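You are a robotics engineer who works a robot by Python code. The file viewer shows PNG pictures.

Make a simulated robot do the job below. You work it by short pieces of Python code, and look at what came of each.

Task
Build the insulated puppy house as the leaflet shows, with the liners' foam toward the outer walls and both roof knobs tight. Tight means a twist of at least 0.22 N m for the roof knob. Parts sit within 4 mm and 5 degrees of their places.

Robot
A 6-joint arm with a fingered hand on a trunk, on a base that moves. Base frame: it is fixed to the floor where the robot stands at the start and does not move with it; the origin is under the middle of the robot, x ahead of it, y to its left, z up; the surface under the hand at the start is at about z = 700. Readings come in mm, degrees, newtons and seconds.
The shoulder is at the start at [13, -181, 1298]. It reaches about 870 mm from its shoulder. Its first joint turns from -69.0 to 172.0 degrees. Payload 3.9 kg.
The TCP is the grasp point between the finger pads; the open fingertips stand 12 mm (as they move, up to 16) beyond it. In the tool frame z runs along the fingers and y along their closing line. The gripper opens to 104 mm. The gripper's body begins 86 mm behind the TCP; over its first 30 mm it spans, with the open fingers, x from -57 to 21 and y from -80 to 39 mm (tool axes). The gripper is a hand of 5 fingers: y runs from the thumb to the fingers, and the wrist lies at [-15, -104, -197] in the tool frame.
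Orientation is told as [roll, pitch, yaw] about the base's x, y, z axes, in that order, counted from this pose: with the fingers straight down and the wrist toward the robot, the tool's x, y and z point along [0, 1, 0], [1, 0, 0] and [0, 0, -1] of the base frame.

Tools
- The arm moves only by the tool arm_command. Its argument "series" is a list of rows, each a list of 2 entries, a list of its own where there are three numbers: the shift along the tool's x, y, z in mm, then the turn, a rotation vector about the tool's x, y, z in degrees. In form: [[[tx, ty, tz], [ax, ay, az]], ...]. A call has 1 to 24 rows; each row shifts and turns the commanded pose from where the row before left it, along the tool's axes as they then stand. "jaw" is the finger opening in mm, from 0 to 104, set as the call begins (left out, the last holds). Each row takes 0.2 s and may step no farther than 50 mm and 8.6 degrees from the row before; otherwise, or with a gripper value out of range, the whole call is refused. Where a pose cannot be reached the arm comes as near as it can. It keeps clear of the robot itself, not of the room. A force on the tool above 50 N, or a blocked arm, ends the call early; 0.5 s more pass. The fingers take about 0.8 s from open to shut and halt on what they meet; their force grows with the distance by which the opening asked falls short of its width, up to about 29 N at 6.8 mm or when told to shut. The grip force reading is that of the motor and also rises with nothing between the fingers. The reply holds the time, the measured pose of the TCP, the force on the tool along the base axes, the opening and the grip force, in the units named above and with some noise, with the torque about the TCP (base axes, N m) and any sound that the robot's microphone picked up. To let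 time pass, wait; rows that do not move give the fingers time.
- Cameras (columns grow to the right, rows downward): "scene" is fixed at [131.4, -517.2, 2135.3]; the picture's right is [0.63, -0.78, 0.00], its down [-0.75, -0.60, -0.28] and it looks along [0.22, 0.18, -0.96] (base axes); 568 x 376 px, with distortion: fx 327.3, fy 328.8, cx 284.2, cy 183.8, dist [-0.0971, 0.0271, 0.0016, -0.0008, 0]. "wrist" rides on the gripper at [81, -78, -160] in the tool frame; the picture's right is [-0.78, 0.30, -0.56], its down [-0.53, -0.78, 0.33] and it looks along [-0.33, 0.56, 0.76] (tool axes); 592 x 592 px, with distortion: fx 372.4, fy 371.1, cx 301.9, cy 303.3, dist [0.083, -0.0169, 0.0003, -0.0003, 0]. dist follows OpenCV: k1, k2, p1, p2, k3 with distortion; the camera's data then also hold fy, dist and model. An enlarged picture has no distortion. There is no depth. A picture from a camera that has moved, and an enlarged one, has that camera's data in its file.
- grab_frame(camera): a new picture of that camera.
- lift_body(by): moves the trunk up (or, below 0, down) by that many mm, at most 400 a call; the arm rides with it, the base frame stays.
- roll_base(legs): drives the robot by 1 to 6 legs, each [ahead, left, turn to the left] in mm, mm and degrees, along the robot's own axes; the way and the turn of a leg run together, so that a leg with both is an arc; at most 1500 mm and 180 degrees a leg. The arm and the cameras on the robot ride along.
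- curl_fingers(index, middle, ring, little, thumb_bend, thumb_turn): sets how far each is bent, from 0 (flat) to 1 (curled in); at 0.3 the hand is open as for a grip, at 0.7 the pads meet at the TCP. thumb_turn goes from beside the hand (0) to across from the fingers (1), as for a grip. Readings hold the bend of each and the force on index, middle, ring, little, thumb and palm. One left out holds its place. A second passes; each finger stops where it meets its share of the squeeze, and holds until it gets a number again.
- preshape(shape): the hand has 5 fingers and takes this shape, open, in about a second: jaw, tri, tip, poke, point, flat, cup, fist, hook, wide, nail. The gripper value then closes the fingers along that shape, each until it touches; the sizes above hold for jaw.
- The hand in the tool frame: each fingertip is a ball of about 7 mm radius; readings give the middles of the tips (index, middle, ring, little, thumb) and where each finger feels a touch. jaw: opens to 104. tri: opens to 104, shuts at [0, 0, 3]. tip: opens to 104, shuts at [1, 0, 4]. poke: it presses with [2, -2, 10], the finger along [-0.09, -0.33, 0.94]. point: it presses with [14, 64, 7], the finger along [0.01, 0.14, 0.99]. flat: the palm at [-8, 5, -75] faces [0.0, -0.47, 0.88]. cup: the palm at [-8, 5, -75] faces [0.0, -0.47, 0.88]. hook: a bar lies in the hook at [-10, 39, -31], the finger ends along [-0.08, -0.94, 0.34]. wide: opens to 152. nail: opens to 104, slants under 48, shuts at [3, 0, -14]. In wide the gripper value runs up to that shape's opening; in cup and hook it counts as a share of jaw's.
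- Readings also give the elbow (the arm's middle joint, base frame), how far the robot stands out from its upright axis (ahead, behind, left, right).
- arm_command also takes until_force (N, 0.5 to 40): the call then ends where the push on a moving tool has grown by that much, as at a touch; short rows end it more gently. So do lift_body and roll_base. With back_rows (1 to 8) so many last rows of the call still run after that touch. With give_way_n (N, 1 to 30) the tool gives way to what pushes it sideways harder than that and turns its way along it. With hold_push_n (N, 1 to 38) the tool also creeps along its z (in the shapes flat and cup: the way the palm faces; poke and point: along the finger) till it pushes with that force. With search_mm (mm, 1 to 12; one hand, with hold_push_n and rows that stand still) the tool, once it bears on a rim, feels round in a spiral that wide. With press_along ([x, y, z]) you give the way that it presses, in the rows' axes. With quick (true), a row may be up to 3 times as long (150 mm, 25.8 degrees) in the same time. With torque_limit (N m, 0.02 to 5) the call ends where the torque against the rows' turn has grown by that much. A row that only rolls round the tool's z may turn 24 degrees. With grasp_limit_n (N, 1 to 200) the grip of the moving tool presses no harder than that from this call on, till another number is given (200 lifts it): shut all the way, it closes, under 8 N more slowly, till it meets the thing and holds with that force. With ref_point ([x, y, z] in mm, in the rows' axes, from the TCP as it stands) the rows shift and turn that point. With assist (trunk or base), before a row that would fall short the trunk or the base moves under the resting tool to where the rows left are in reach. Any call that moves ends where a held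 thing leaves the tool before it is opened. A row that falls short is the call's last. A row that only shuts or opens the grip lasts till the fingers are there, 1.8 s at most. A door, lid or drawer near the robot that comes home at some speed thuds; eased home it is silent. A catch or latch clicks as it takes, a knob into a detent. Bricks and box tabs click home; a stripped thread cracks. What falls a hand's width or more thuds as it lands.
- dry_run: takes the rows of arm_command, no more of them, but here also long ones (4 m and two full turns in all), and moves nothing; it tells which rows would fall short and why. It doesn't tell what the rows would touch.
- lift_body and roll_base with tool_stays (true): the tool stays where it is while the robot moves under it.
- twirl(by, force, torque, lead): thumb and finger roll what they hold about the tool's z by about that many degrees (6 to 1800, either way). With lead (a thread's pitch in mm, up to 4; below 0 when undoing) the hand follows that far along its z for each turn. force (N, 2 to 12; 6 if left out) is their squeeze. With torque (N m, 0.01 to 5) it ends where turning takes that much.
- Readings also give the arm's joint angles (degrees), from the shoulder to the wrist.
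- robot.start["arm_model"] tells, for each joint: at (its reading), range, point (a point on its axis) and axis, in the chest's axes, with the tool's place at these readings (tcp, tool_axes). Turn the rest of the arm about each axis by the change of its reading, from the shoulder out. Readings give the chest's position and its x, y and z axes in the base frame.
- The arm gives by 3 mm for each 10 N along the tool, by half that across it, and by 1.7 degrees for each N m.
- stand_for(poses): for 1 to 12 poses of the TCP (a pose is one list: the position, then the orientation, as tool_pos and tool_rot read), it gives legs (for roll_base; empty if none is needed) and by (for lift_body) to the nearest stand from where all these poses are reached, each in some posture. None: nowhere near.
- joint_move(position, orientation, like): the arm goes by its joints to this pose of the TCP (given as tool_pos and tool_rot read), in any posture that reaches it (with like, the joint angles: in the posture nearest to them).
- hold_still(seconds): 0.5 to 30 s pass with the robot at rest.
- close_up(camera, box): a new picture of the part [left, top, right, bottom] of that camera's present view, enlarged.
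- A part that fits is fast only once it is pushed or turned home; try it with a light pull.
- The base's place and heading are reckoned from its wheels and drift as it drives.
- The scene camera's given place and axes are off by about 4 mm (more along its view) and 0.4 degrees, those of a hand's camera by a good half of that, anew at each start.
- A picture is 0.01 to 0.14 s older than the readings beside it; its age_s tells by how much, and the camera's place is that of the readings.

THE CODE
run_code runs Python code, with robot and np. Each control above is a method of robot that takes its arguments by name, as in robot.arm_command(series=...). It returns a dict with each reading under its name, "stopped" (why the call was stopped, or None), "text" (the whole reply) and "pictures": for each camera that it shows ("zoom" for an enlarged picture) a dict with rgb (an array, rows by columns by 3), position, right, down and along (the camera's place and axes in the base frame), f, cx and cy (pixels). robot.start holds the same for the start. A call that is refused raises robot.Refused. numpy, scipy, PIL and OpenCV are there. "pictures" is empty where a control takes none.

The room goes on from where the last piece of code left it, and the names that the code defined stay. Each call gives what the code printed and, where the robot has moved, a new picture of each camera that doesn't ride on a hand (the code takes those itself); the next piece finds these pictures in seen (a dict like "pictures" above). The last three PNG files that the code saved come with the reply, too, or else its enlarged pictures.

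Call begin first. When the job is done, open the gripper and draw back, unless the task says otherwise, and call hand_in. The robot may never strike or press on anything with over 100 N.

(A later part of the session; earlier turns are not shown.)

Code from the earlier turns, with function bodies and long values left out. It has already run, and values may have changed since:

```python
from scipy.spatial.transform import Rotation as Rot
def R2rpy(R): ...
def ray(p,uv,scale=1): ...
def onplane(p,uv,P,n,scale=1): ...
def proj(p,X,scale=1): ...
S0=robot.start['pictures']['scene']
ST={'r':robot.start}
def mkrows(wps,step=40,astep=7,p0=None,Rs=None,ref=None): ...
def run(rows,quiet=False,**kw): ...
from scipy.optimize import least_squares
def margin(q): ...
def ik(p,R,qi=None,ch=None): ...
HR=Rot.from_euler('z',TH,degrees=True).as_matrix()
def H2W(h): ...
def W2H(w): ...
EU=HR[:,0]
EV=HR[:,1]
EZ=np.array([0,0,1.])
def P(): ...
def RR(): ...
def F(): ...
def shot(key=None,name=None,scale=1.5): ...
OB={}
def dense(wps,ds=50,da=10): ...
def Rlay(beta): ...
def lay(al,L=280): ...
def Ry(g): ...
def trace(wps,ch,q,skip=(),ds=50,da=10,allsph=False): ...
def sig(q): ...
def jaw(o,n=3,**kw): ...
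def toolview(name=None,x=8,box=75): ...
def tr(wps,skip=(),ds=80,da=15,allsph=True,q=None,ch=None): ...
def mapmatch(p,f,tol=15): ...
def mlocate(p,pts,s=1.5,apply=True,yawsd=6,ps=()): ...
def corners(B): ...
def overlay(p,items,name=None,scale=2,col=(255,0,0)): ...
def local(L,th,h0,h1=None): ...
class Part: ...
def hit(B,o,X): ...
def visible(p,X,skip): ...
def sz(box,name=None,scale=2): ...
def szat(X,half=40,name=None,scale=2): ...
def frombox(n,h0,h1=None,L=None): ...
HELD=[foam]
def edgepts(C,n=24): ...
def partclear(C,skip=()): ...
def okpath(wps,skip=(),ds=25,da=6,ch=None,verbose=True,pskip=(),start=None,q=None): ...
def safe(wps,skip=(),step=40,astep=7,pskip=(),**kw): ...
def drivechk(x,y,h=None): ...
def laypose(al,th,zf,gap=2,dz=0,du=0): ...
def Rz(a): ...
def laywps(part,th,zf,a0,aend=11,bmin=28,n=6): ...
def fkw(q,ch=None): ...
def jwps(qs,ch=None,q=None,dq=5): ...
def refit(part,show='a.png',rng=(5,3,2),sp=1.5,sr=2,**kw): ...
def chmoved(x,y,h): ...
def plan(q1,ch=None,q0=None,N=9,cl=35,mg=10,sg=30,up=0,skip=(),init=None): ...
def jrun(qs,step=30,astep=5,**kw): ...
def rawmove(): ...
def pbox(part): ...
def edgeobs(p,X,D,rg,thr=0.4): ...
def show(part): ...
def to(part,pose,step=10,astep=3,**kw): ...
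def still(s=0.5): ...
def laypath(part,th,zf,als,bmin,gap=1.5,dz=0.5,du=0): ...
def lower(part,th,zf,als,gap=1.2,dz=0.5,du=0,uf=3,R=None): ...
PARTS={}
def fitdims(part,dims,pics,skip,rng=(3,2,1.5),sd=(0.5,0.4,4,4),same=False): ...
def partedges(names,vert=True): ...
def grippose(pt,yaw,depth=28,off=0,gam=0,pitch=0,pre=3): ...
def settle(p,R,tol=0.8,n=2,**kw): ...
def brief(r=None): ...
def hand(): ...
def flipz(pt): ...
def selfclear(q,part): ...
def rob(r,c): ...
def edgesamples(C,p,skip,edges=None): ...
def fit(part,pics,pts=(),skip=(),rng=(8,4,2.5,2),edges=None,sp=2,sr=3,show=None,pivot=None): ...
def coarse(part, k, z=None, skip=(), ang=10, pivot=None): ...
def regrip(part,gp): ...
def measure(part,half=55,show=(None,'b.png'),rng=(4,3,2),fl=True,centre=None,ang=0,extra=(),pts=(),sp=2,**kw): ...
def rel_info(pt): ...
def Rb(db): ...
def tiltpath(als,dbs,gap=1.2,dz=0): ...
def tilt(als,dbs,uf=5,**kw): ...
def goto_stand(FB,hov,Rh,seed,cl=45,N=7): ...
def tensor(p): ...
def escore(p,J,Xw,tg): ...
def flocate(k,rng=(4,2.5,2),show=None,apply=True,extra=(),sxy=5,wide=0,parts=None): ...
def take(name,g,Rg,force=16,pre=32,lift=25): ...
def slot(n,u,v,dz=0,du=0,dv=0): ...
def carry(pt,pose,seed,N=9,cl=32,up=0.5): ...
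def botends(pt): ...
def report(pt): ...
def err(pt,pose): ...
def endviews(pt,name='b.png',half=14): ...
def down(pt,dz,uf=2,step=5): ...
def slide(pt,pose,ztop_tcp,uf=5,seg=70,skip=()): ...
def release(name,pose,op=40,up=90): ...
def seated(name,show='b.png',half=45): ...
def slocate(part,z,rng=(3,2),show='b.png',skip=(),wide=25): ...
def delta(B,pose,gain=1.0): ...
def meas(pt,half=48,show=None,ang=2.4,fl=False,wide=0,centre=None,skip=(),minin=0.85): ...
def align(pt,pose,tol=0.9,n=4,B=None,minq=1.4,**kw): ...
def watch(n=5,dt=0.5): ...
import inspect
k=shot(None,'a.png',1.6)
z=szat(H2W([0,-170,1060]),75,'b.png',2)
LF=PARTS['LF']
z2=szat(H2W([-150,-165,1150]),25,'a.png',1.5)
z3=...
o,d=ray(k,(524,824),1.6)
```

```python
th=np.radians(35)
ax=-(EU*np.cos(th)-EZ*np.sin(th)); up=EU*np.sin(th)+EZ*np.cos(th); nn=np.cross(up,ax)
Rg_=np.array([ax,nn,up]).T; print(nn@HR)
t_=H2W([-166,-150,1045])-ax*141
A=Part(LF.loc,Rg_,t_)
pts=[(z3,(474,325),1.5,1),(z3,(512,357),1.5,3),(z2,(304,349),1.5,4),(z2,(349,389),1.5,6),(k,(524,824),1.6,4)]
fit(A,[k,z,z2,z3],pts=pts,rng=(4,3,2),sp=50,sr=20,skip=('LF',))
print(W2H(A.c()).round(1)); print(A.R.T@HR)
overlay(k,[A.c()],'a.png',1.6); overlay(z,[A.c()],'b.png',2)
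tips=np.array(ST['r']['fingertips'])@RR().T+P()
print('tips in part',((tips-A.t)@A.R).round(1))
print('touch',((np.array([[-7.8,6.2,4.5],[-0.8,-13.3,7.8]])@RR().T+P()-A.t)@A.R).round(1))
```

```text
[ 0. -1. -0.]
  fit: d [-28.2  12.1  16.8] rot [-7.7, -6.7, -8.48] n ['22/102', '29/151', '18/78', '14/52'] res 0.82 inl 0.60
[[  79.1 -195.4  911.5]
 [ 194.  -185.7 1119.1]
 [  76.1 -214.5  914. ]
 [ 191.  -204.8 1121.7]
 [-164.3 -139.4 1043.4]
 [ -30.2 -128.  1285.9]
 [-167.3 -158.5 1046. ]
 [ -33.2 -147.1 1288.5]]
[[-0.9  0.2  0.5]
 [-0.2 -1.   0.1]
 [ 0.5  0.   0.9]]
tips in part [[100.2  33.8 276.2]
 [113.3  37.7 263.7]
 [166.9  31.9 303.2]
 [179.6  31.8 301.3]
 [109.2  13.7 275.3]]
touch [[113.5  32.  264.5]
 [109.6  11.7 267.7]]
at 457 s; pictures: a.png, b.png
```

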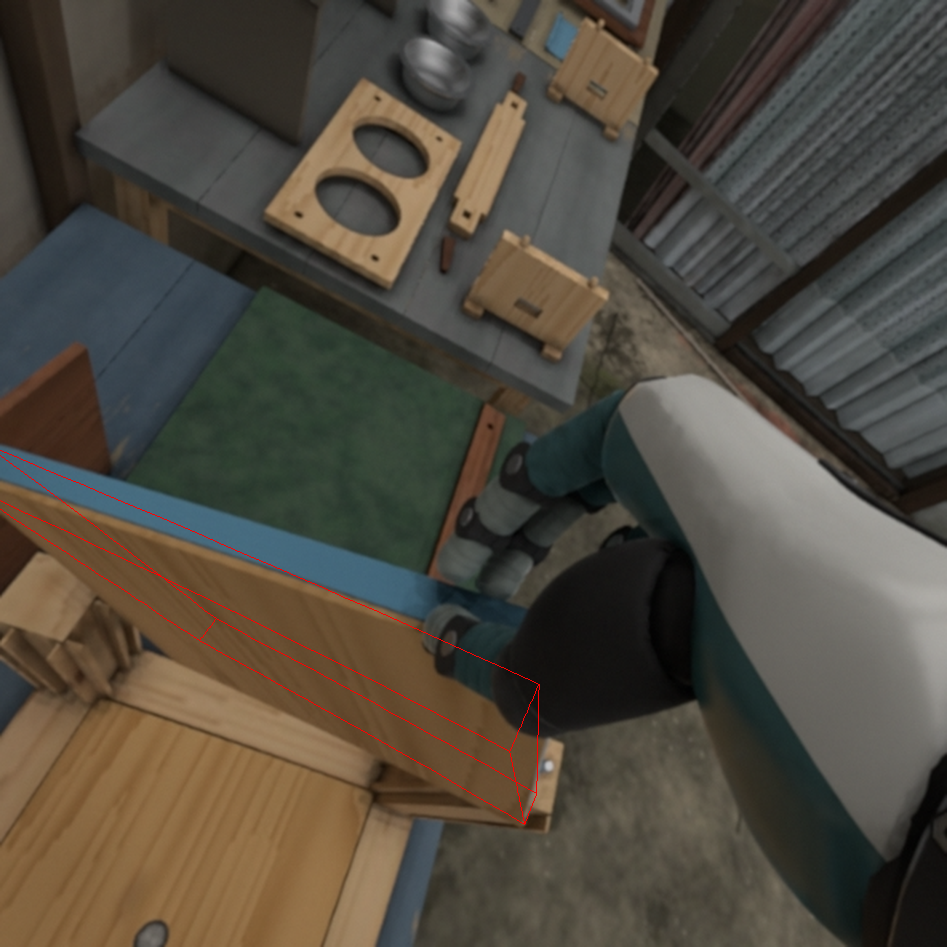

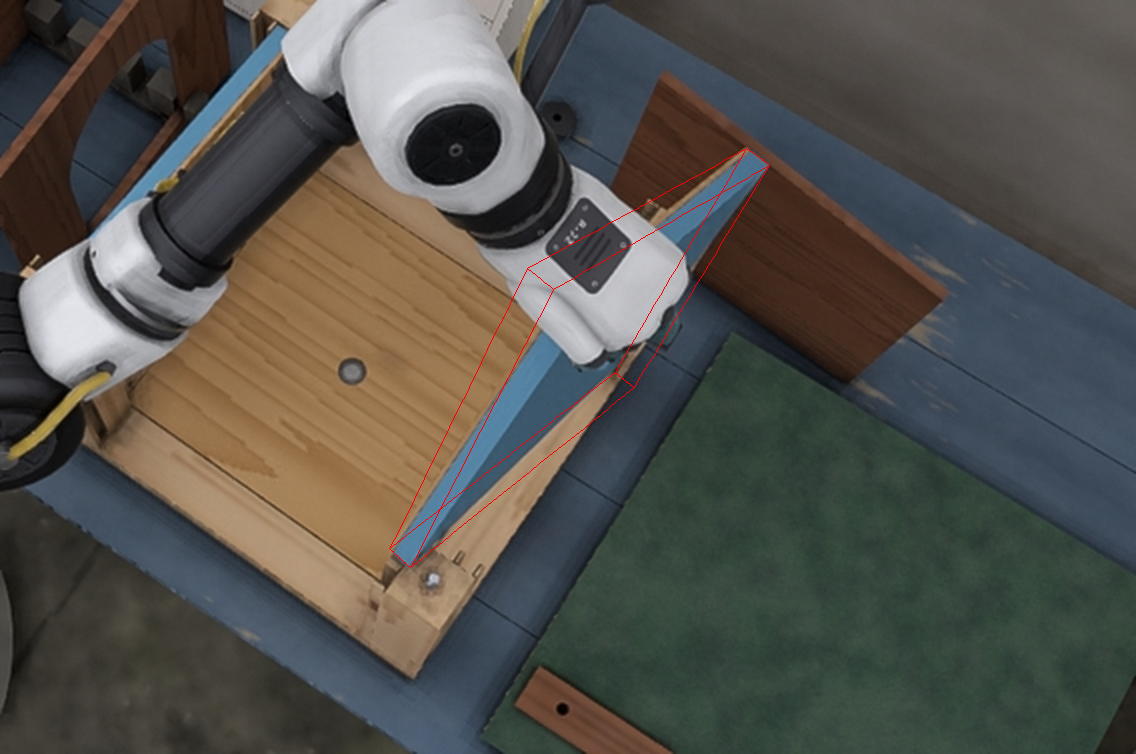

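```python
def fitpl(part,pts=(),lines=(),sp=100,sr=30):
    R0_,t0_=part.R.copy(),part.t.copy(); pv=part.c().mean(0)
    def pose(x): G=Rot.from_rotvec(x[3:]/1000).as_matrix(); return G@R0_,G@(t0_-pv)+pv+x[:3]
    PT=[(*ray(p,uv,s),i) for p,uv,s,i in pts]; LN=[(*ray(p,uv,s),ij) for p,uv,s,ij in lines]
    def f(x):
        R,t=pose(x); C=part.loc@R.T+t; out=[x[:3]/sp,x[3:]/(sr*17.5)]
        for o,d,i in PT: d=d/np.linalg.norm(d); out.append(np.cross(C[i]-o,d))
        for o,d,(i,j) in LN: n=np.cross(d,C[j]-C[i]); n/=np.linalg.norm(n); out.append([(C[i]-o)@n])
        return np.concatenate(out)
    s=least_squares(f,np.zeros(6)); part.R,part.t=pose(s.x); print('  res',s.fun[6:].round(1))
lines=[(k,(200,505),1.6,(3,7)),(k,(400,567),1.6,(3,7)),(k,(0,447),1.6,(3,7)),(k,(380,762),1.6,(0,4)),
 (z2,(518,0),1.5,(4,5)),(z2,(621,0),1.5,(6,7)),(z2,(749,0),1.5,(2,6)),(z3,(368,553),1.5,(2,3)),(z3,(290,463),1.5,(1,5)),(z3,(338,505),1.5,(3,7))]
A=Part(LF.loc,Rg_,t_); fitpl(A,pts,lines)
fit(A,[k,z,z2,z3],pts=pts,rng=(2.5,2),sp=3,sr=1,skip=('LF',))
print(W2H(A.c()).round(1)); print((A.R.T@HR).round(3).tolist())
overlay(k,[A.c()],'a.png',1.6); overlay(z,[A.c()],'b.png',2)
tips=np.array(ST['r']['fingertips'])@RR().T+P()
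print('tips in part',((tips-A.t)@A.R).round(1))
print('touch',((np.array([[-7.8,6.2,4.5],[-0.8,-13.3,7.8]])@RR().T+P()-A.t)@A.R).round(1))
```

```text
res [-0.9  0.2 -0.5  0.4  0.6  0.2 -1.7 -0.2 -0.3 -0.3 -0.6 -0.1 -1.7  0.3  0.8  0.5  0.   0.1 -2.6  2.7 -0.2 -1.1 -0.8 -0.7  0.8]
  fit: d [-1.1 -0.5  1.2] rot [0.09, -0.18, 0.12] n ['98/102', '113/147', '75/79', '52/53'] res 0.24 inl 0.95
[[  84.2 -174.4  913.8]
 [ 192.1 -185.2 1125.1]
 [  81.5 -193.7  914.2]
 [ 189.4 -204.5 1125.5]
 [-164.6 -138.1 1042.7]
 [ -38.6 -150.7 1289.4]
 [-167.2 -157.5 1043. ]
 [ -41.2 -170.  1289.7]]
[[-0.881, 0.128, 0.456], [-0.135, -0.991, 0.018], [0.454, -0.045, 0.89]]
tips in part [[ 97.3  12.8 279.3]
 [110.9  16.9 267.4]
 [163.1   3.8 306.9]
 [175.8   2.9 305.2]
 [104.8  -7.7 276.6]]
touch [[110.7  11.2 267.6]
 [105.3  -9.1 268.9]]
at 457 s; pictures: a.png, b.png
```

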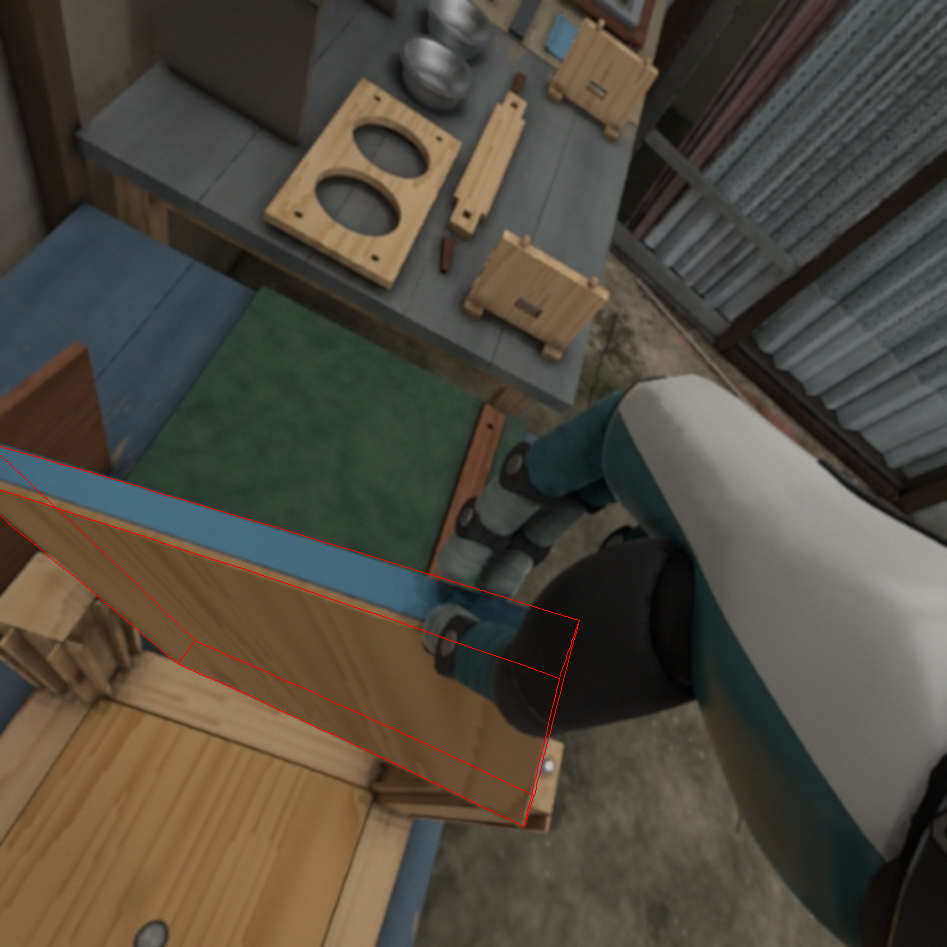

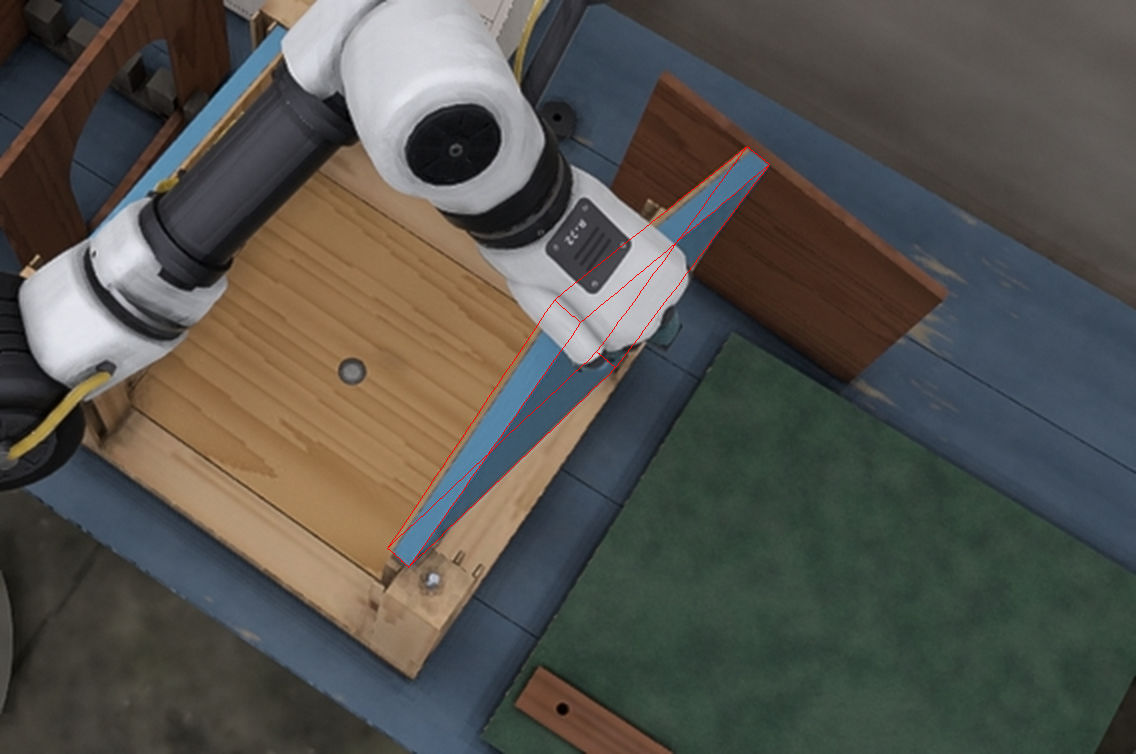

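```python
LF.R,LF.t=A.R.copy(),A.t.copy(); HELD.clear()
print('tcp in part',(P()-LF.t)@LF.R,'tool axes in part',(LF.R.T@RR()).T.round(2).tolist())
def ptool(pt,a,depth,gam,n=0,pose=None):
    R_,t_=(pt.R,pt.t) if pose is None else pose
    L=pt.loc[4,0]*2; h=pt.loc[1,2]+(pt.loc[5,2]-pt.loc[1,2])*(a/L+0.5)
    return R_@np.array([a,n,h-depth])+t_, R_@np.diag([-1.,1,-1])@Ry(-gam)
for gam in (37,10,0,-8):
    p,R=ptool(LF,3.6,26,gam); print(gam,R2rpy(R),(LF.R.T@R).T.round(2).tolist())
```

```text
tcp in part [107.9   4.5 275.8] tool axes in part [[-0.79, -0.1, 0.6], [-0.11, 0.99, 0.02], [-0.6, -0.05, -0.8]]
37 [-64.1  -1.1 -94.6] [[-0.8, 0.0, -0.6], [-0.0, 1.0, 0.0], [0.6, -0.0, -0.8]]
10 [-37.1  -1.1 -94.6] [[-0.98, 0.0, -0.17], [-0.0, 1.0, 0.0], [0.17, -0.0, -0.98]]
0 [-27.1  -1.1 -94.6] [[-1.0, 0.0, -0.0], [-0.0, 1.0, 0.0], [-0.0, -0.0, -1.0]]
-8 [-19.1  -1.1 -94.6] [[-0.99, 0.0, 0.14], [-0.0, 1.0, 0.0], [-0.14, -0.0, -0.99]]
at 457 s; pictures: none, as the robot has not moved
```

```python
def ptool(pt,a,depth,gam,n=0,pose=None):
    R_,t_=(pt.R,pt.t) if pose is None else pose
    L=pt.loc[4,0]*2; h=pt.loc[1,2]+(pt.loc[5,2]-pt.loc[1,2])*(a/L+0.5)
    return R_@np.array([a,n,h-depth])+t_, R_@np.diag([-1.,1,-1])@Ry(gam)
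for gam in (10,5,0,-4,-8):
    w=[ptool(LF,108,12,35,2),ptool(LF,95,20,20,1),ptool(LF,70,22,gam),ptool(LF,3.6,24,gam)]
    print('gam',gam); okpath(w,skip=('LF',))
    w+=[ptool(LF,3.6,24,gam,pose=slot('-v',0,-167.8,285))]; okpath(w,skip=('LF',))
    w+=[ptool(LF,3.6,24,gam,pose=slot('-v',0,-167.8,0))]; okpath(w,skip=('LF',))
print(list(OB))
```

```text
gam 10
  check: margin 0 err 195 sig 1 dq 30 arm 162 studL 8  q [ 87.  35.   2. -38. -84.  58.]
  check: margin 0 err 195 sig 1 dq 40 arm 162 studL 8  q [  61.   52.   58.   -4. -100.   60.]
  check: margin 0 err 195 sig 1 dq 40 arm 56 ribFR 26  q [ 27.  48.  52.   7. -72.  84.]
gam 5
  check: margin 0 err 123 sig 1 dq 30 arm 151 studL 8  q [ 87.  35.   2. -40. -86.  55.]
  check: margin 0 err 220 sig 1 dq 30 arm 151 studL 8  q [ 68.  49.  49. -12. -99.  55.]
  check: margin 0 err 220 sig 1 dq 30 arm 64 ribFR 26  q [ 34.  45.  44.   1. -73.  78.]
gam 0
  check: margin 0 err 193 sig 0 dq 30 arm 141 studL 8  q [ 69.  36.  32. -32. -99.  46.]
  check: margin 0 err 193 sig 0 dq 33 arm 141 studL 8  q [ 75.  46.  39. -20. -97.  52.]
  check: margin 0 err 193 sig 0 dq 33 arm 71 ribFR 26  q [ 43.  43.  33.  -5. -72.  74.]
gam -4
  check: margin 0 err 280 sig 1 dq 30 arm 167 studL 6  q [105.  39.   2. -57. -82.  73.]
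  check: margin 0 err 280 sig 1 dq 30 arm 167 studL 6  q [ 81.  44.  30. -27. -95.  51.]
  check: margin 0 err 280 sig 1 dq 30 arm 77 ribFR 26  q [ 54.  41.  17. -14. -67.  71.]
gam -8
  check: margin 0 err 314 sig 0 dq 34 arm 167 studL 6  q [107.  39.   2. -60. -83.  74.]
  check: margin 0 err 314 sig 0 dq 34 arm 167 studL 6  q [ 90.  42.  15. -35. -90.  52.]
  check: margin 0 err 314 sig 0 dq 34 arm 80 ribFR 34  q [ 58.  39.  11. -17. -68.  68.]
['table', 'wall', 'green', 'grey', 'leaflet', 'postFL', 'ribFL', 'studL', 'postBL', 'ribBL', 'sillL', 'postFR', 'ribFR', 'studR', 'postBR', 'ribBR', 'sillR', 'sillF', 'sillB', 'LB', 'WB', 'WD', 'WF', 'WR', 'roof', 'deck', 'LR']
at 457 s; pictures: none, as the robot has not moved
```

```python
for a in (105,70,35,3.6):
    out=[]
    for gam in (37,32,27,22,17):
        p,R=ptool(LF,a,20,gam); q,e=ik(p,R); out.append('%d:%s'%(gam,('q3=%.0f m%.0f'%(q[2],margin(q)) if e<0.5 else 'no')))
    print(a,out)
for a,gam in ((100,30),(100,25),(3.6,0),(3.6,-8),(3.6,5)):
    p,R=ptool(LF,a,22,gam,pose=slot('-v',0,-100,0)); q,e=ik(p,R); print(a,gam,q.round(),round(e,1),margin(q))
for nm in ('ribFR','ribBR','postFR','postBR'): c=W2H(corners(OB[nm])); print(nm,c.min(0),c.max(0))
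```

```text
105 ['37:q3=63 m10', '32:q3=54 m11', '27:q3=45 m13', '22:q3=33 m15', '17:q3=15 m13']
70 ['37:q3=51 m18', '32:q3=41 m20', '27:q3=27 m23', '22:no', '17:no']
35 ['37:q3=35 m28', '32:q3=16 m14', '27:no', '22:no', '17:no']
3.6 ['37:no', '32:no', '27:no', '22:no', '17:no']
100 30 [-30.  65. 108.  21. -70. 139.] 144.2 33.13599224246397
100 25 [-32.  70. 107.  25. -72. 140.] 137.4 32.096828811752175
3.6 0 [ 31.  41.  57.  -2. -87.  80.] 0.0 27.7952609132564
3.6 -8 [ 41.  37.  43. -11. -87.  73.] 0.0 27.887479540211274
3.6 5 [ 25.  43.  63.   2. -86.  85.] 0.0 29.301100184562742
ribFR [-142. -200.  700.] [-132. -152. 1024.]
ribBR [ 132. -200.  700.] [ 142. -152.  985.]
postFR [-190. -200.  700.] [-142. -142. 1031.]
postBR [ 142. -200.  700.] [ 190. -142.  985.]
at 457 s; pictures: none, as the robot has not moved
```

```python
p1=LF.R@np.array([106,3,266])+LF.t
p2,R2=ptool(LF,100,20,27,1.0)
_,R1=ptool(LF,100,20,35,1.0); R1=Rot.from_rotvec(0.5*Rot.from_matrix(R1@RR().T).as_rotvec()).as_matrix()@RR()
print(okpath([(p1,R1),(p2,R2)],skip=('LF',)))
rows=mkrows([(p1,R1),(p2,R2)],5,2.5); print(len(rows))
r=run(rows,jaw=32,until_force=5); hand()
print('tcp in part',(P()-LF.t)@LF.R)
k=shot(None,'a.png',1.5); z=szat(H2W([0,-170,1060]),75)
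A=Part(LF.loc,LF.R,LF.t); fit(A,[k,z],rng=(6,4,2.5,2),sp=5,sr=3,skip=('LF',),pivot=LF.c().mean(0))
print(W2H(A.c()).round(1)); overlay(k,[A.c()],'a.png',1.5); overlay(z,[A.c()],'b.png',2)
```

```text
check: margin 12 err 0 sig 58 dq 8 arm 172 studL 6  q [  69.   46.   42.  -20. -101.   60.]
True
7
t 458.2 W [ 473.8 -453.9 1274.3] H [ -10.9 -168.2 1274.3] rpy [  9.5   0.7 -90.6] F [ 3.9 -0.2  6. ] M [0.18, -0.02, -0.09] open 34.7 g 0.2 STOP: stopped in row 3: the force on the tool changed by as much as was asked; the commanded pose now lies on the row's line, as far along as the tool got
  open 34.7 g 0.2 ff [0.0, 0.0, 0.0, 0.0, 7.5, 0.0] touch [None, None, None, None, [-3.9, -27.3, 8.4]]
tcp in part [107.7   3.6 277.3]
  fit: d [-0.1  0.5  0. ] rot [-1.32, 0.19, 0.37] n ['17/91', '48/148'] res 0.58 inl 0.68
[[  83.3 -177.6  913.6]
 [ 192.2 -182.9 1124.6]
 [  80.8 -196.9  914.4]
 [ 189.7 -202.2 1125.4]
 [-165.1 -140.  1042.8]
 [ -37.9 -146.1 1289.1]
 [-167.6 -159.3 1043.6]
 [ -40.4 -165.5 1289.9]]
at 458 s; pictures: scene, a.png, b.png
```

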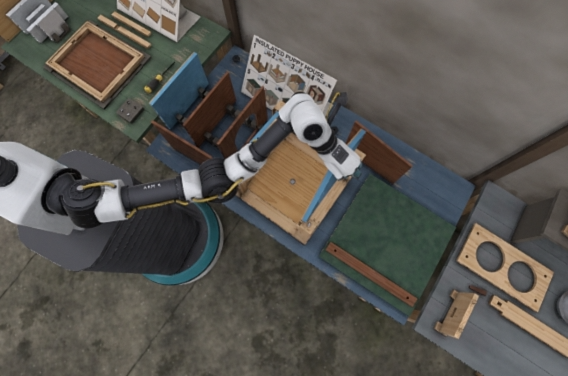

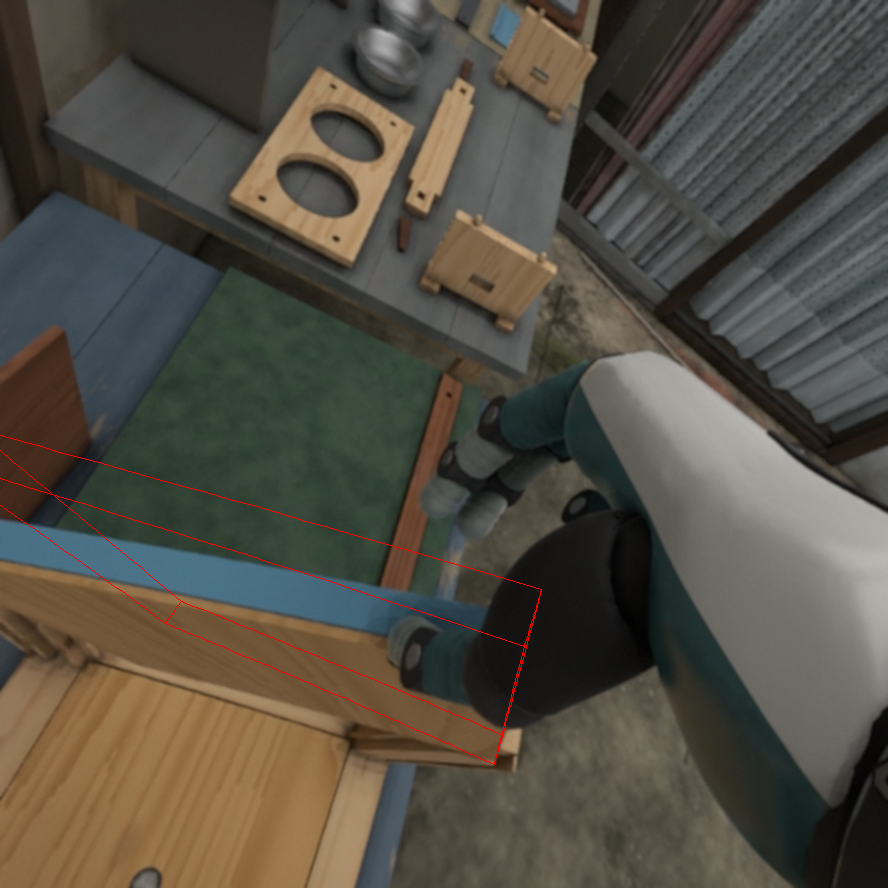

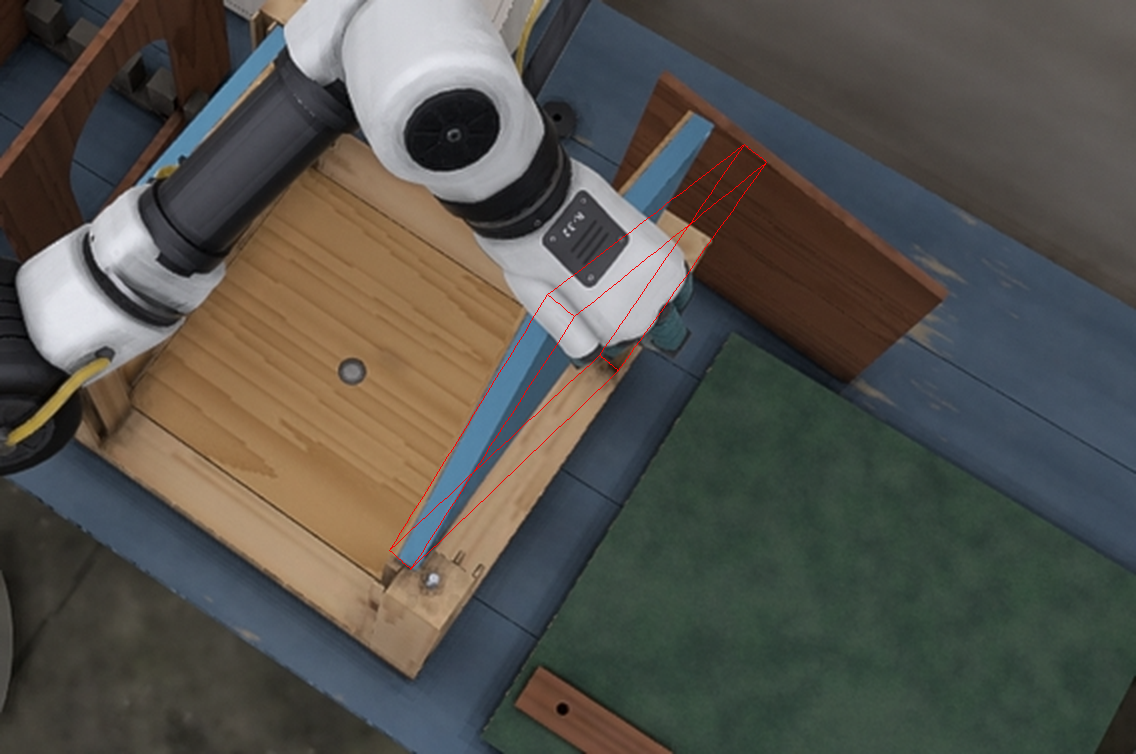

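```python
pts=[(z,(692,111),2,1),(z,(714,124),2,3),(z,(390,552),2,4),(z,(412,569),2,6),(k,(495,764),1.5,4)]
lines=[(k,(0,520),1.5,(3,7)),(k,(400,590),1.5,(3,7)),(k,(200,606),1.5,(1,5)),(k,(350,722),1.5,(0,4)),(z,(523,310),2,(4,5)),(z,(570,365),2,(2,6)),(z,(657,222),2,(2,3))]
A=Part(LF.loc,LF.R,LF.t); fitpl(A,pts,lines)
fit(A,[k,z],pts=pts,rng=(3,2.5,2),sp=3,sr=1,skip=('LF',))
print(W2H(A.c()).round(1)); print((A.R.T@HR).round(3).tolist())
overlay(k,[A.c()],'a.png',1.5); overlay(z,[A.c()],'b.png',2)
tips=np.array(ST['r']['fingertips'])@RR().T+P()
print('tips in part',((tips-A.t)@A.R).round(1))
print('touch',((np.array(ST['r']['touch'][4])@RR().T+P()-A.t)@A.R).round(1))
zb=szat(H2W([137,-170,985]),22,'c.png',1.5)
```

```text
res [-0.4  0.  -0.2  1.4 -0.1  0.7  0.2 -0.3  0.   0.6  0.6  0.1  0.3 -0.1 -0.1 -0.1 -0.3  0.8  0.1 -0.7  1.2  0.3]
  fit: d [-0.7  0.4  0.8] rot [-0.23, -0.18, 0.17] n ['74/76', '104/139'] res 0.40 inl 0.89
[[  85.  -143.8  913.4]
 [ 193.6 -139.5 1124.5]
 [  85.1 -163.2  913.7]
 [ 193.7 -159.  1124.9]
 [-166.2 -141.9 1042.5]
 [ -39.4 -136.9 1289.1]
 [-166.2 -161.4 1042.9]
 [ -39.4 -156.4 1289.5]]
[[-0.889, 0.006, 0.457], [0.002, -1.0, 0.019], [0.457, 0.018, 0.889]]
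tips in part [[ 99.8  44.8 277.9]
 [114.3  43.9 267.8]
 [161.7  13.3 306.6]
 [173.9  12.  305.8]
 [105.5  -7.1 276.5]]
touch [105.7  -6.3 269.2]
at 458 s; pictures: a.png, b.png, c.png
```

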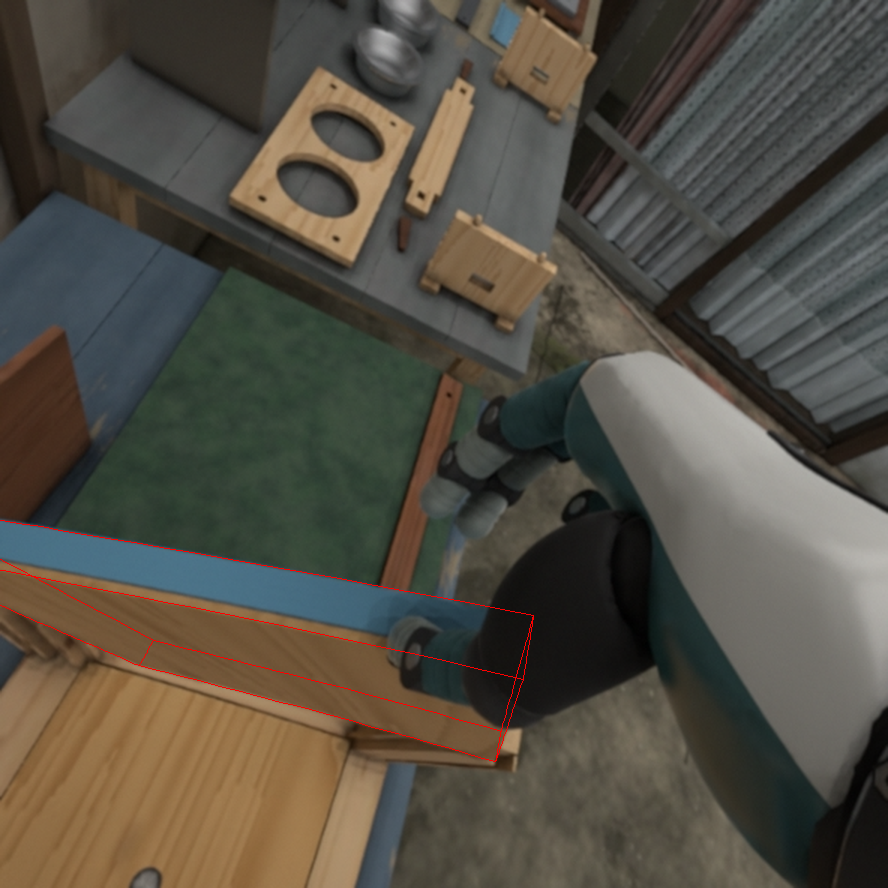

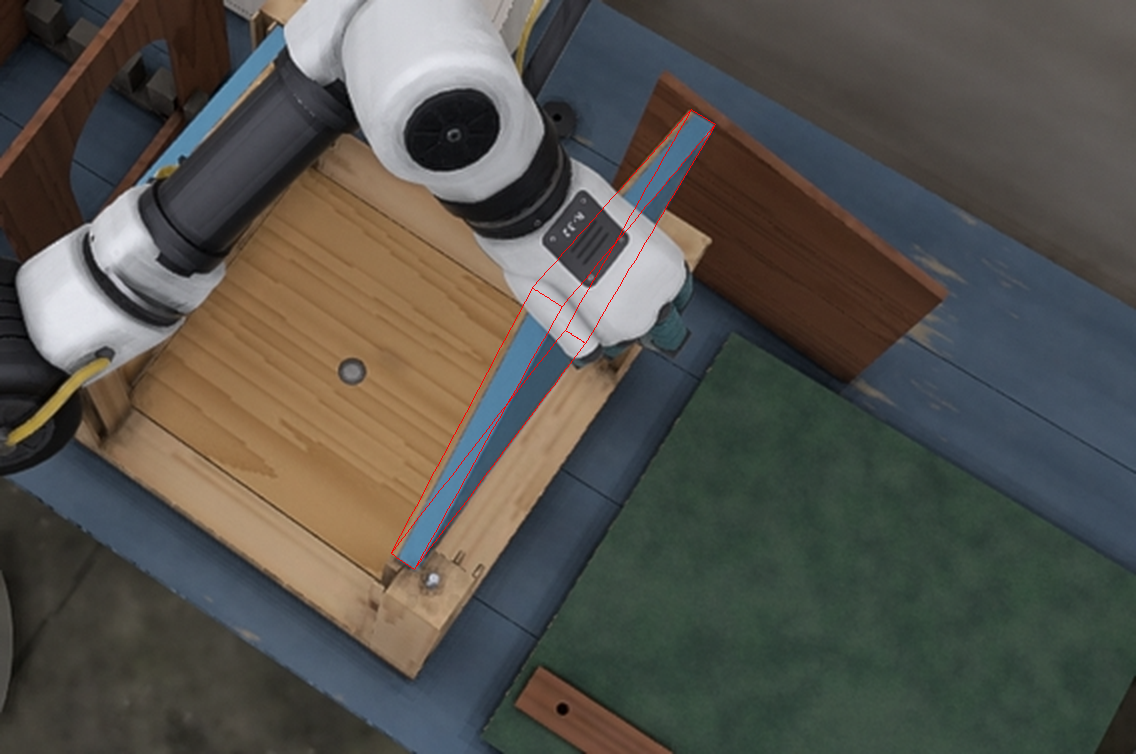

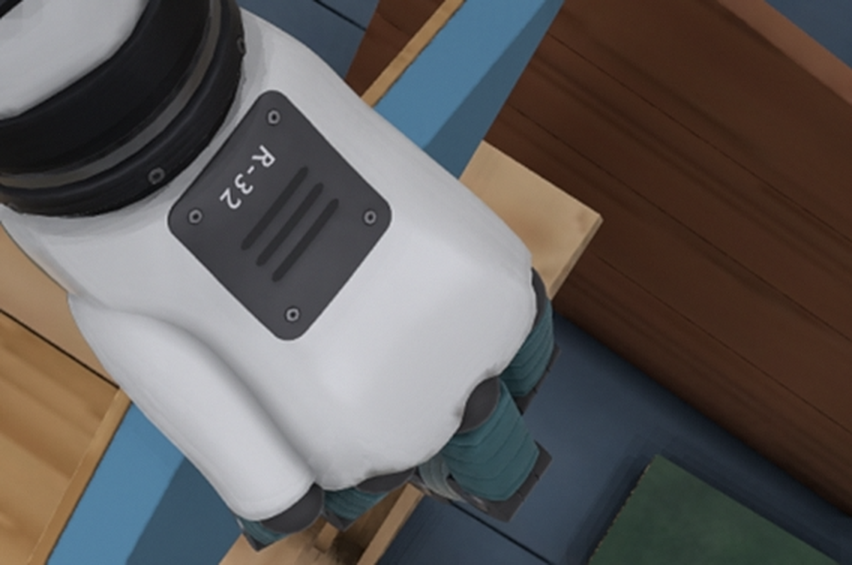

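```python
LF.R,LF.t=A.R.copy(),A.t.copy()
def tipsW(): return np.array(ST['r']['fingertips'])@RR().T+P()
def look(guess=None,show=True,rng=(5,3,2.5,2)):
    global k,z
    k=shot(); z=szat(H2W([0,-170,1060]),75); A=guess or Part(LF.loc,LF.R,LF.t)
    fit(A,[k,z],rng=rng,sp=4,sr=2,skip=('LF',),pivot=A.c().mean(0)); LF.R,LF.t=A.R,A.t
    c=W2H(A.c()); f=lambda i,j,zz:(c[i]+(c[j]-c[i])*(zz-c[i][2])/(c[j][2]-c[i][2])).round(1)
    Rh=A.R.T@HR
    print('  tilt %.1f yaw %.1f lean(out) %.1f'%(np.degrees(np.arcsin(Rh[0,2])),np.degrees(np.arctan2(Rh[1,0],-Rh[1,1])),-np.degrees(np.arcsin(Rh[1,2]))),'back@985 wood',f(0,1,985),'foam',f(2,3,985),'front@1031 wood',f(4,0,1031),'foam',f(6,2,1031))
    tp=(tipsW()-A.t)@A.R; tp[:,2]-=237.5+39.8*(tp[:,0]/282.5+0.5); print('  tips (a,n,h over edge)',tp.round(1).tolist())
    if show: overlay(k,[A.c()],'a.png',1.5); overlay(z,[A.c()],'b.png',2)
def rotabout(pt,c,rv): G=Rot.from_rotvec(rv).as_matrix(); return Part(pt.loc,G@pt.R,G@(pt.t-c)+c)
def predict(th0,th1,fc):  # liner hangs in the vertical plane through both contacts
    a0=th0-fc;a1=th1-fc
    def fr(a): a=a/np.linalg.norm(a); n=np.cross(a,EZ); n/=np.linalg.norm(n); return np.array([a,n,np.cross(a,n)]).T
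    G=fr(a1)@fr(a0).T; return Part(LF.loc,G@LF.R,G@(LF.t-fc)+fc)
print(ST['r']['bend'])
FC=H2W([-142,-159,1031])
def tstep(dW,rv=np.zeros(3),n=2,**kw):
    # shift/turn from the COMMANDED pose (rows are relative to it)
    R=RR(); rows=[[[float(x) for x in R.T@np.array(dW)/n],[float(x) for x in np.degrees(R.T@np.array(rv))/n]]]*n+[[[0,0,0],[0,0,0]]]*2
    r=run(rows,True,**kw); print('  H',W2H(P()),'F(H)',(F()@HR).round(1),'ff',r['finger forces'],r['stopped'] or ''); return r
t0=tipsW()[4]
for i in range(3): tstep(-EV*4.2,n=3)
look(predict(t0,tipsW()[4],FC))
```

```text
[0.58, 0.58, 0.95, 0.96, 0.55, 1.0]
  H [  -9.2 -173.9 1273.6] F(H) [ 4.  -0.2  6.8] ff [0.0, 0.0, 0.0, 0.0, 9.9, 0.0] 
  H [  -9.2 -176.4 1273.4] F(H) [ 4.5 -0.2  8.9] ff [0.0, 0.1, 0.0, 0.0, 10.9, 0.1] 
  H [ -10.1 -181.5 1275.2] F(H) [ 4.8 -1.   7.4] ff [0.0, 0.0, 0.1, 0.0, 9.7, 0.0] 
  fit: d [-0.9  0.2 -1.1] rot [-1.04, 0.21, -0.5] n ['40/105', '25/144'] res 0.38 inl 0.77
  tilt 26.9 yaw -8.1 lean(out) -2.1 back@985 wood [ 120.3 -180.6  985. ] foam [ 117.2 -199.8  985. ] front@1031 wood [-144.  -141.3 1031. ] foam [-145.4 -160.8 1031. ]
  tips (a,n,h over edge) [[92.6, 42.1, 11.4], [107.1, 43.6, -0.7], [158.0, 17.5, 29.8], [170.2, 17.8, 27.3], [105.6, -3.4, 5.3]]
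at 462 s; pictures: scene, a.png, b.png
```

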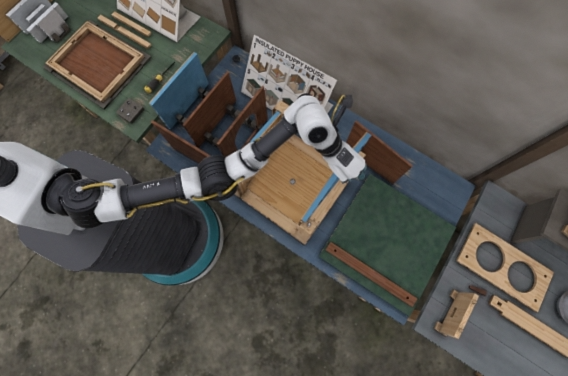

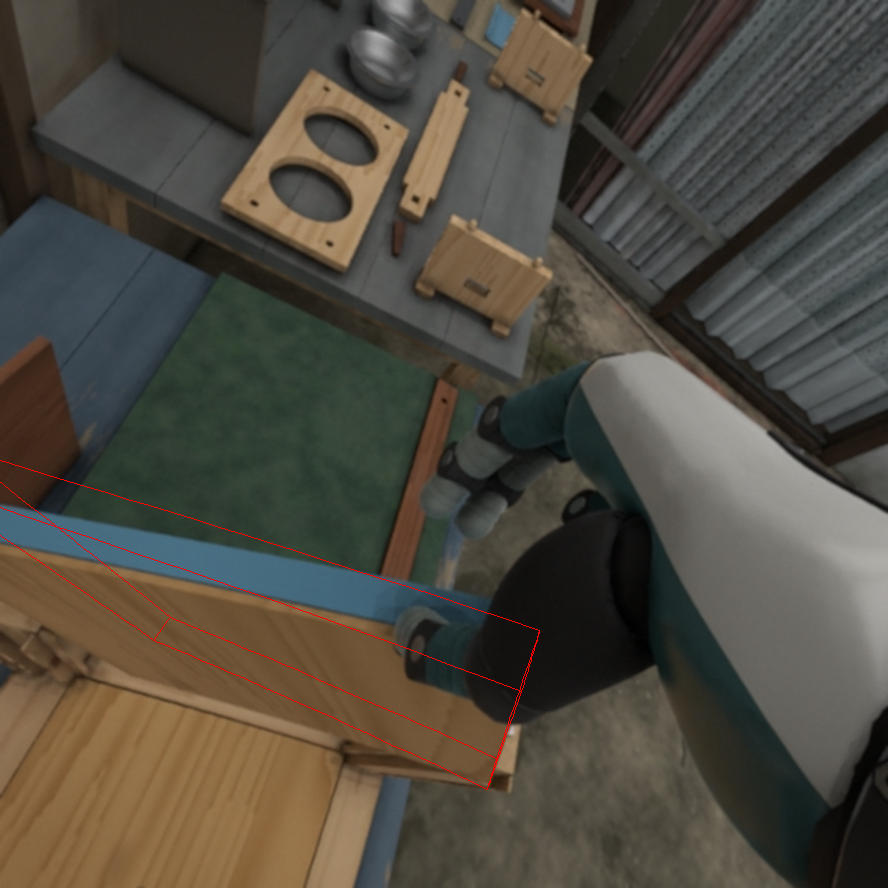

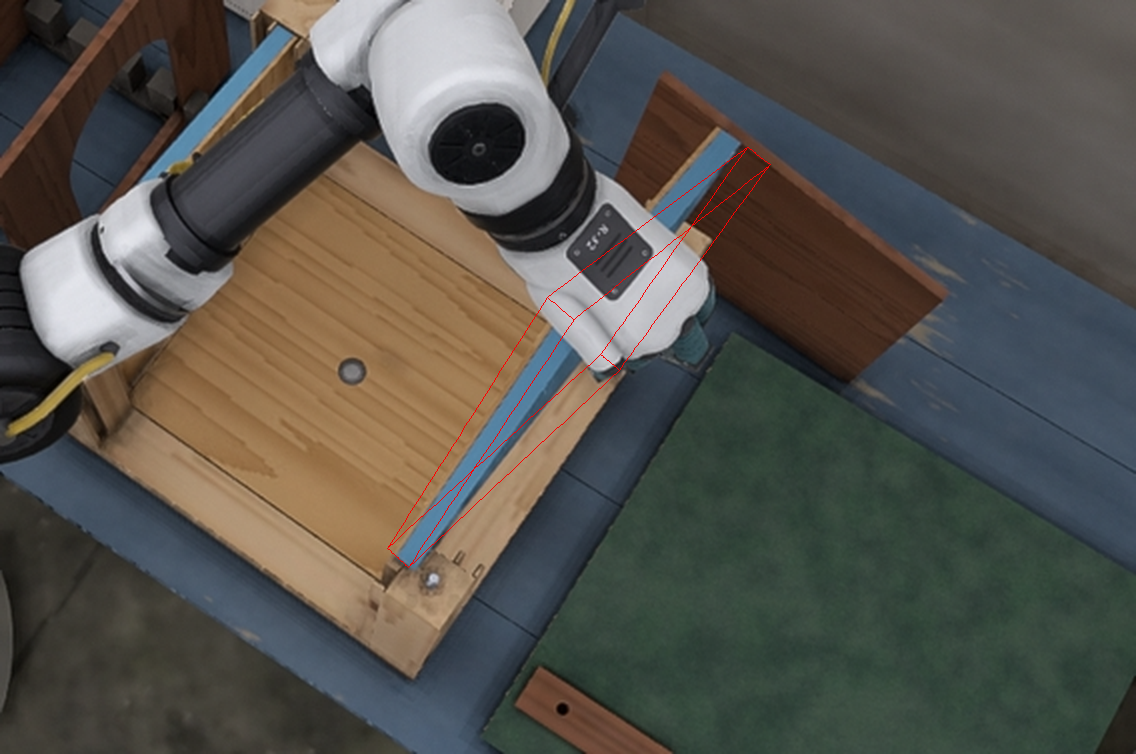

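```python
pts=[(z,(717,128),2,1),(z,(739,142),2,3),(z,(392,552),2,4),(z,(413,567),2,6),(k,(489,787),1.5,4)]
lines=[(k,(0,505),1.5,(3,7)),(k,(400,582),1.5,(3,7)),(k,(200,591),1.5,(1,5)),(k,(343,745),1.5,(0,4)),(z,(543,318),2,(4,5)),(z,(583,362),2,(2,6))]
A=Part(LF.loc,LF.R,LF.t); fitpl(A,pts,lines)
look(A,rng=(3,2.5,2))
print(ST['r']['touch'], ST['r']['fingertips'],R2rpy(RR()))
```

```text
res [-0.1  1.   0.   1.4  0.2  0.8 -2.1  0.  -0.4 -0.2 -0.8 -0.1  0.3  0.  -0.2  1.1  0.2  1.9 -3.4  1.5  1.3]
  fit: d [-1.1 -1.1  1.8] rot [0.21, -0.95, 0.36] n ['86/89', '103/139'] res 0.24 inl 0.95
  tilt 26.7 yaw -2.7 lean(out) 1.6 back@985 wood [ 122.1 -153.7  985. ] foam [ 121.5 -173.2  985. ] front@1031 wood [-144.6 -142.4 1031. ] foam [-146.6 -161.9 1031. ]
  tips (a,n,h over edge) [[96.9, 39.4, 11.7], [111.6, 39.4, -0.3], [159.0, 7.2, 30.3], [171.2, 6.1, 27.9], [104.8, -7.2, 5.6]]
[None, None, None, None, [-5.1, -25.2, 8.7]] [[9.7, 22.9, 4.0], [-8.0, 23.3, 3.4], [-25.0, -7.3, -55.4], [-35.3, -8.0, -62.0], [-0.5, -23.5, 2.3]] [  9.3   0.5 -90.9]
at 462 s; pictures: a.png, b.png
```

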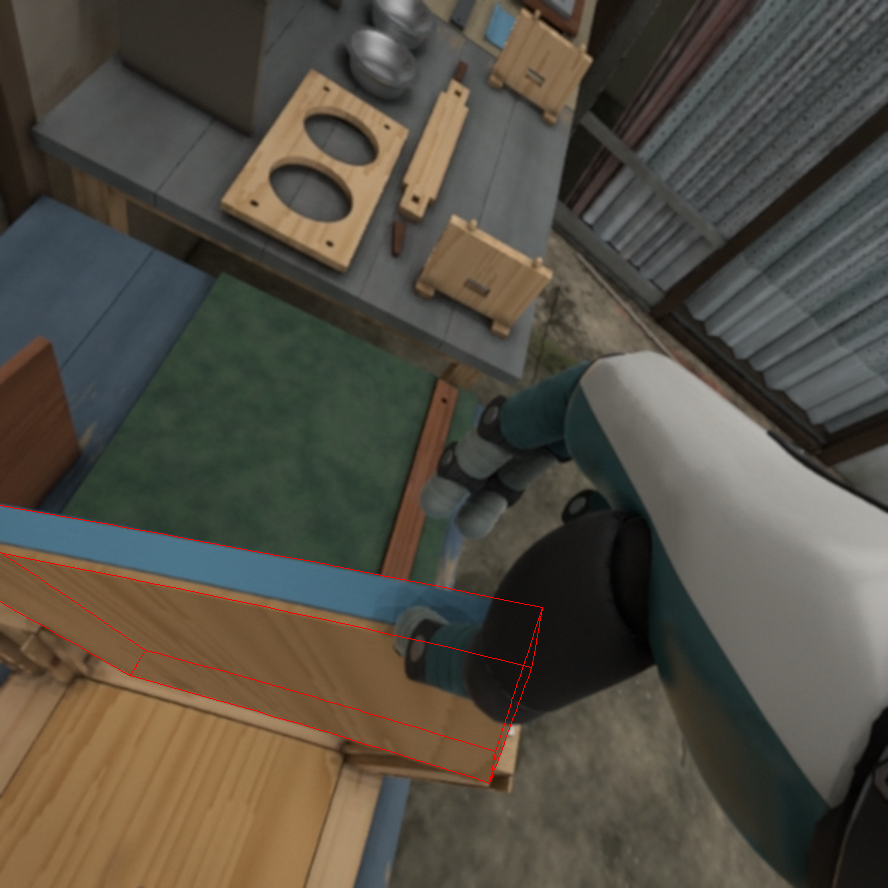

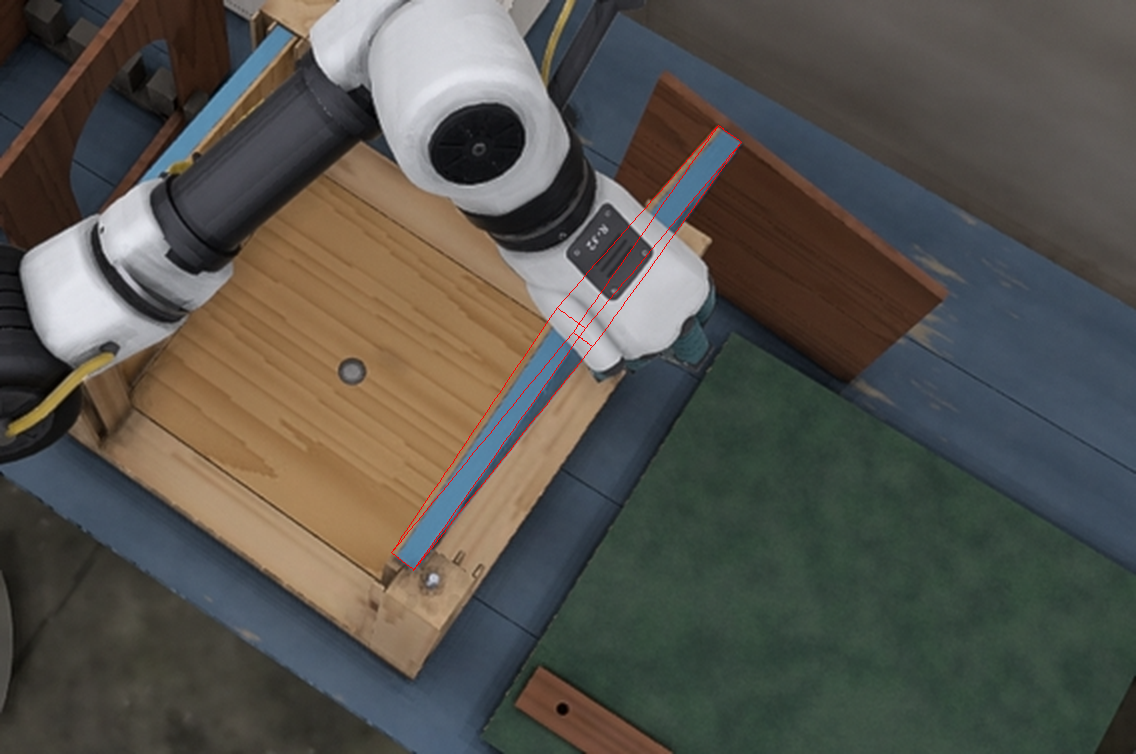

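```python
def follow2(t0,t1,fc):
    a0=t0-fc;a1=t1-fc; ax=np.cross(a0,a1); an=np.arctan2(np.linalg.norm(ax),a0@a1); return rotabout(LF,fc,ax/np.linalg.norm(ax)*an)
t0=tipsW()[4]
tstep(EV*5+ (t0-FC)/np.linalg.norm(t0-FC)*0.6,n=3)
look(follow2(t0,tipsW()[4],FC),show=False)
def swing(deg,radial=0):
    t0=tipsW()[4]; rv=EV*np.radians(deg); G=Rot.from_rotvec(rv).as_matrix(); d=G@(P()-FC)+FC-P()+(t0-FC)/np.linalg.norm(t0-FC)*radial
    tstep(d,rv,n=3); a=(tipsW()[4]-FC); a/=np.linalg.norm(a); tg=np.cross(EV,a); print('    radial %.1f tang %.1f'%(F()@a,F()@tg)); return follow2(t0,tipsW()[4],FC)
for i in range(2):
    g=swing(1.3); look(g,show=(i==1))
```

```text
H [  -9.8 -175.4 1275.1] F(H) [4.6 0.4 7. ] ff [0.0, 0.1, 0.0, 0.1, 9.0, 0.0] 
  fit: d [-0.7  0.8  0.5] rot [0.55, -0.42, 0.53] n ['80/84', '105/138'] res 0.29 inl 0.91
  tilt 26.4 yaw -1.6 lean(out) 1.1 back@985 wood [ 121.8 -149.1  985. ] foam [ 121.5 -168.6  985. ] front@1031 wood [-147.  -142.6 1031. ] foam [-148.3 -162.  1031. ]
  tips (a,n,h over edge) [[96.0, 38.1, 11.7], [110.7, 37.7, -0.2], [157.5, 5.4, 31.3], [169.6, 4.2, 29.0], [102.8, -8.3, 6.1]]
  H [  -4.  -176.3 1271.8] F(H) [ 4.2 -0.8  6. ] ff [0.0, 0.1, 0.0, 0.1, 8.7, 0.1] 
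    radial 7.3 tang 0.6
  fit: d [ 0.5 -1.3  0.5] rot [0.67, 0.27, 0.68] n ['64/82', '103/136'] res 0.64 inl 0.69
  tilt 28.2 yaw -0.9 lean(out) 1.6 back@985 wood [ 124.1 -148.1  985. ] foam [ 124.1 -167.6  985. ] front@1031 wood [-144.3 -145.2 1031. ] foam [-145.6 -164.7 1031. ]
  tips (a,n,h over edge) [[98.5, 36.1, 10.4], [113.1, 35.6, -1.6], [159.7, 2.4, 29.5], [171.8, 1.0, 27.0], [103.5, -12.0, 4.7]]
  H [   2.3 -175.2 1269.1] F(H) [ 5.2 -0.1  8. ] ff [0.0, 0.0, 0.1, 0.0, 9.8, 0.0] 
    radial 9.5 tang 0.2
  fit: d [0.3 0.3 0.6] rot [0.06, 0.18, 0.17] n ['61/81', '106/136'] res 0.65 inl 0.68
  tilt 29.8 yaw -0.7 lean(out) 1.4 back@985 wood [ 126.4 -147.4  985. ] foam [ 126.4 -166.9  985. ] front@1031 wood [-142.3 -145.3 1031. ] foam [-143.4 -164.8 1031. ]
  tips (a,n,h over edge) [[98.9, 36.1, 10.2], [113.4, 35.5, -1.9], [160.1, 2.2, 28.9], [172.2, 0.7, 26.3], [103.8, -12.0, 4.7]]
at 467 s; pictures: scene, a.png, b.png
```

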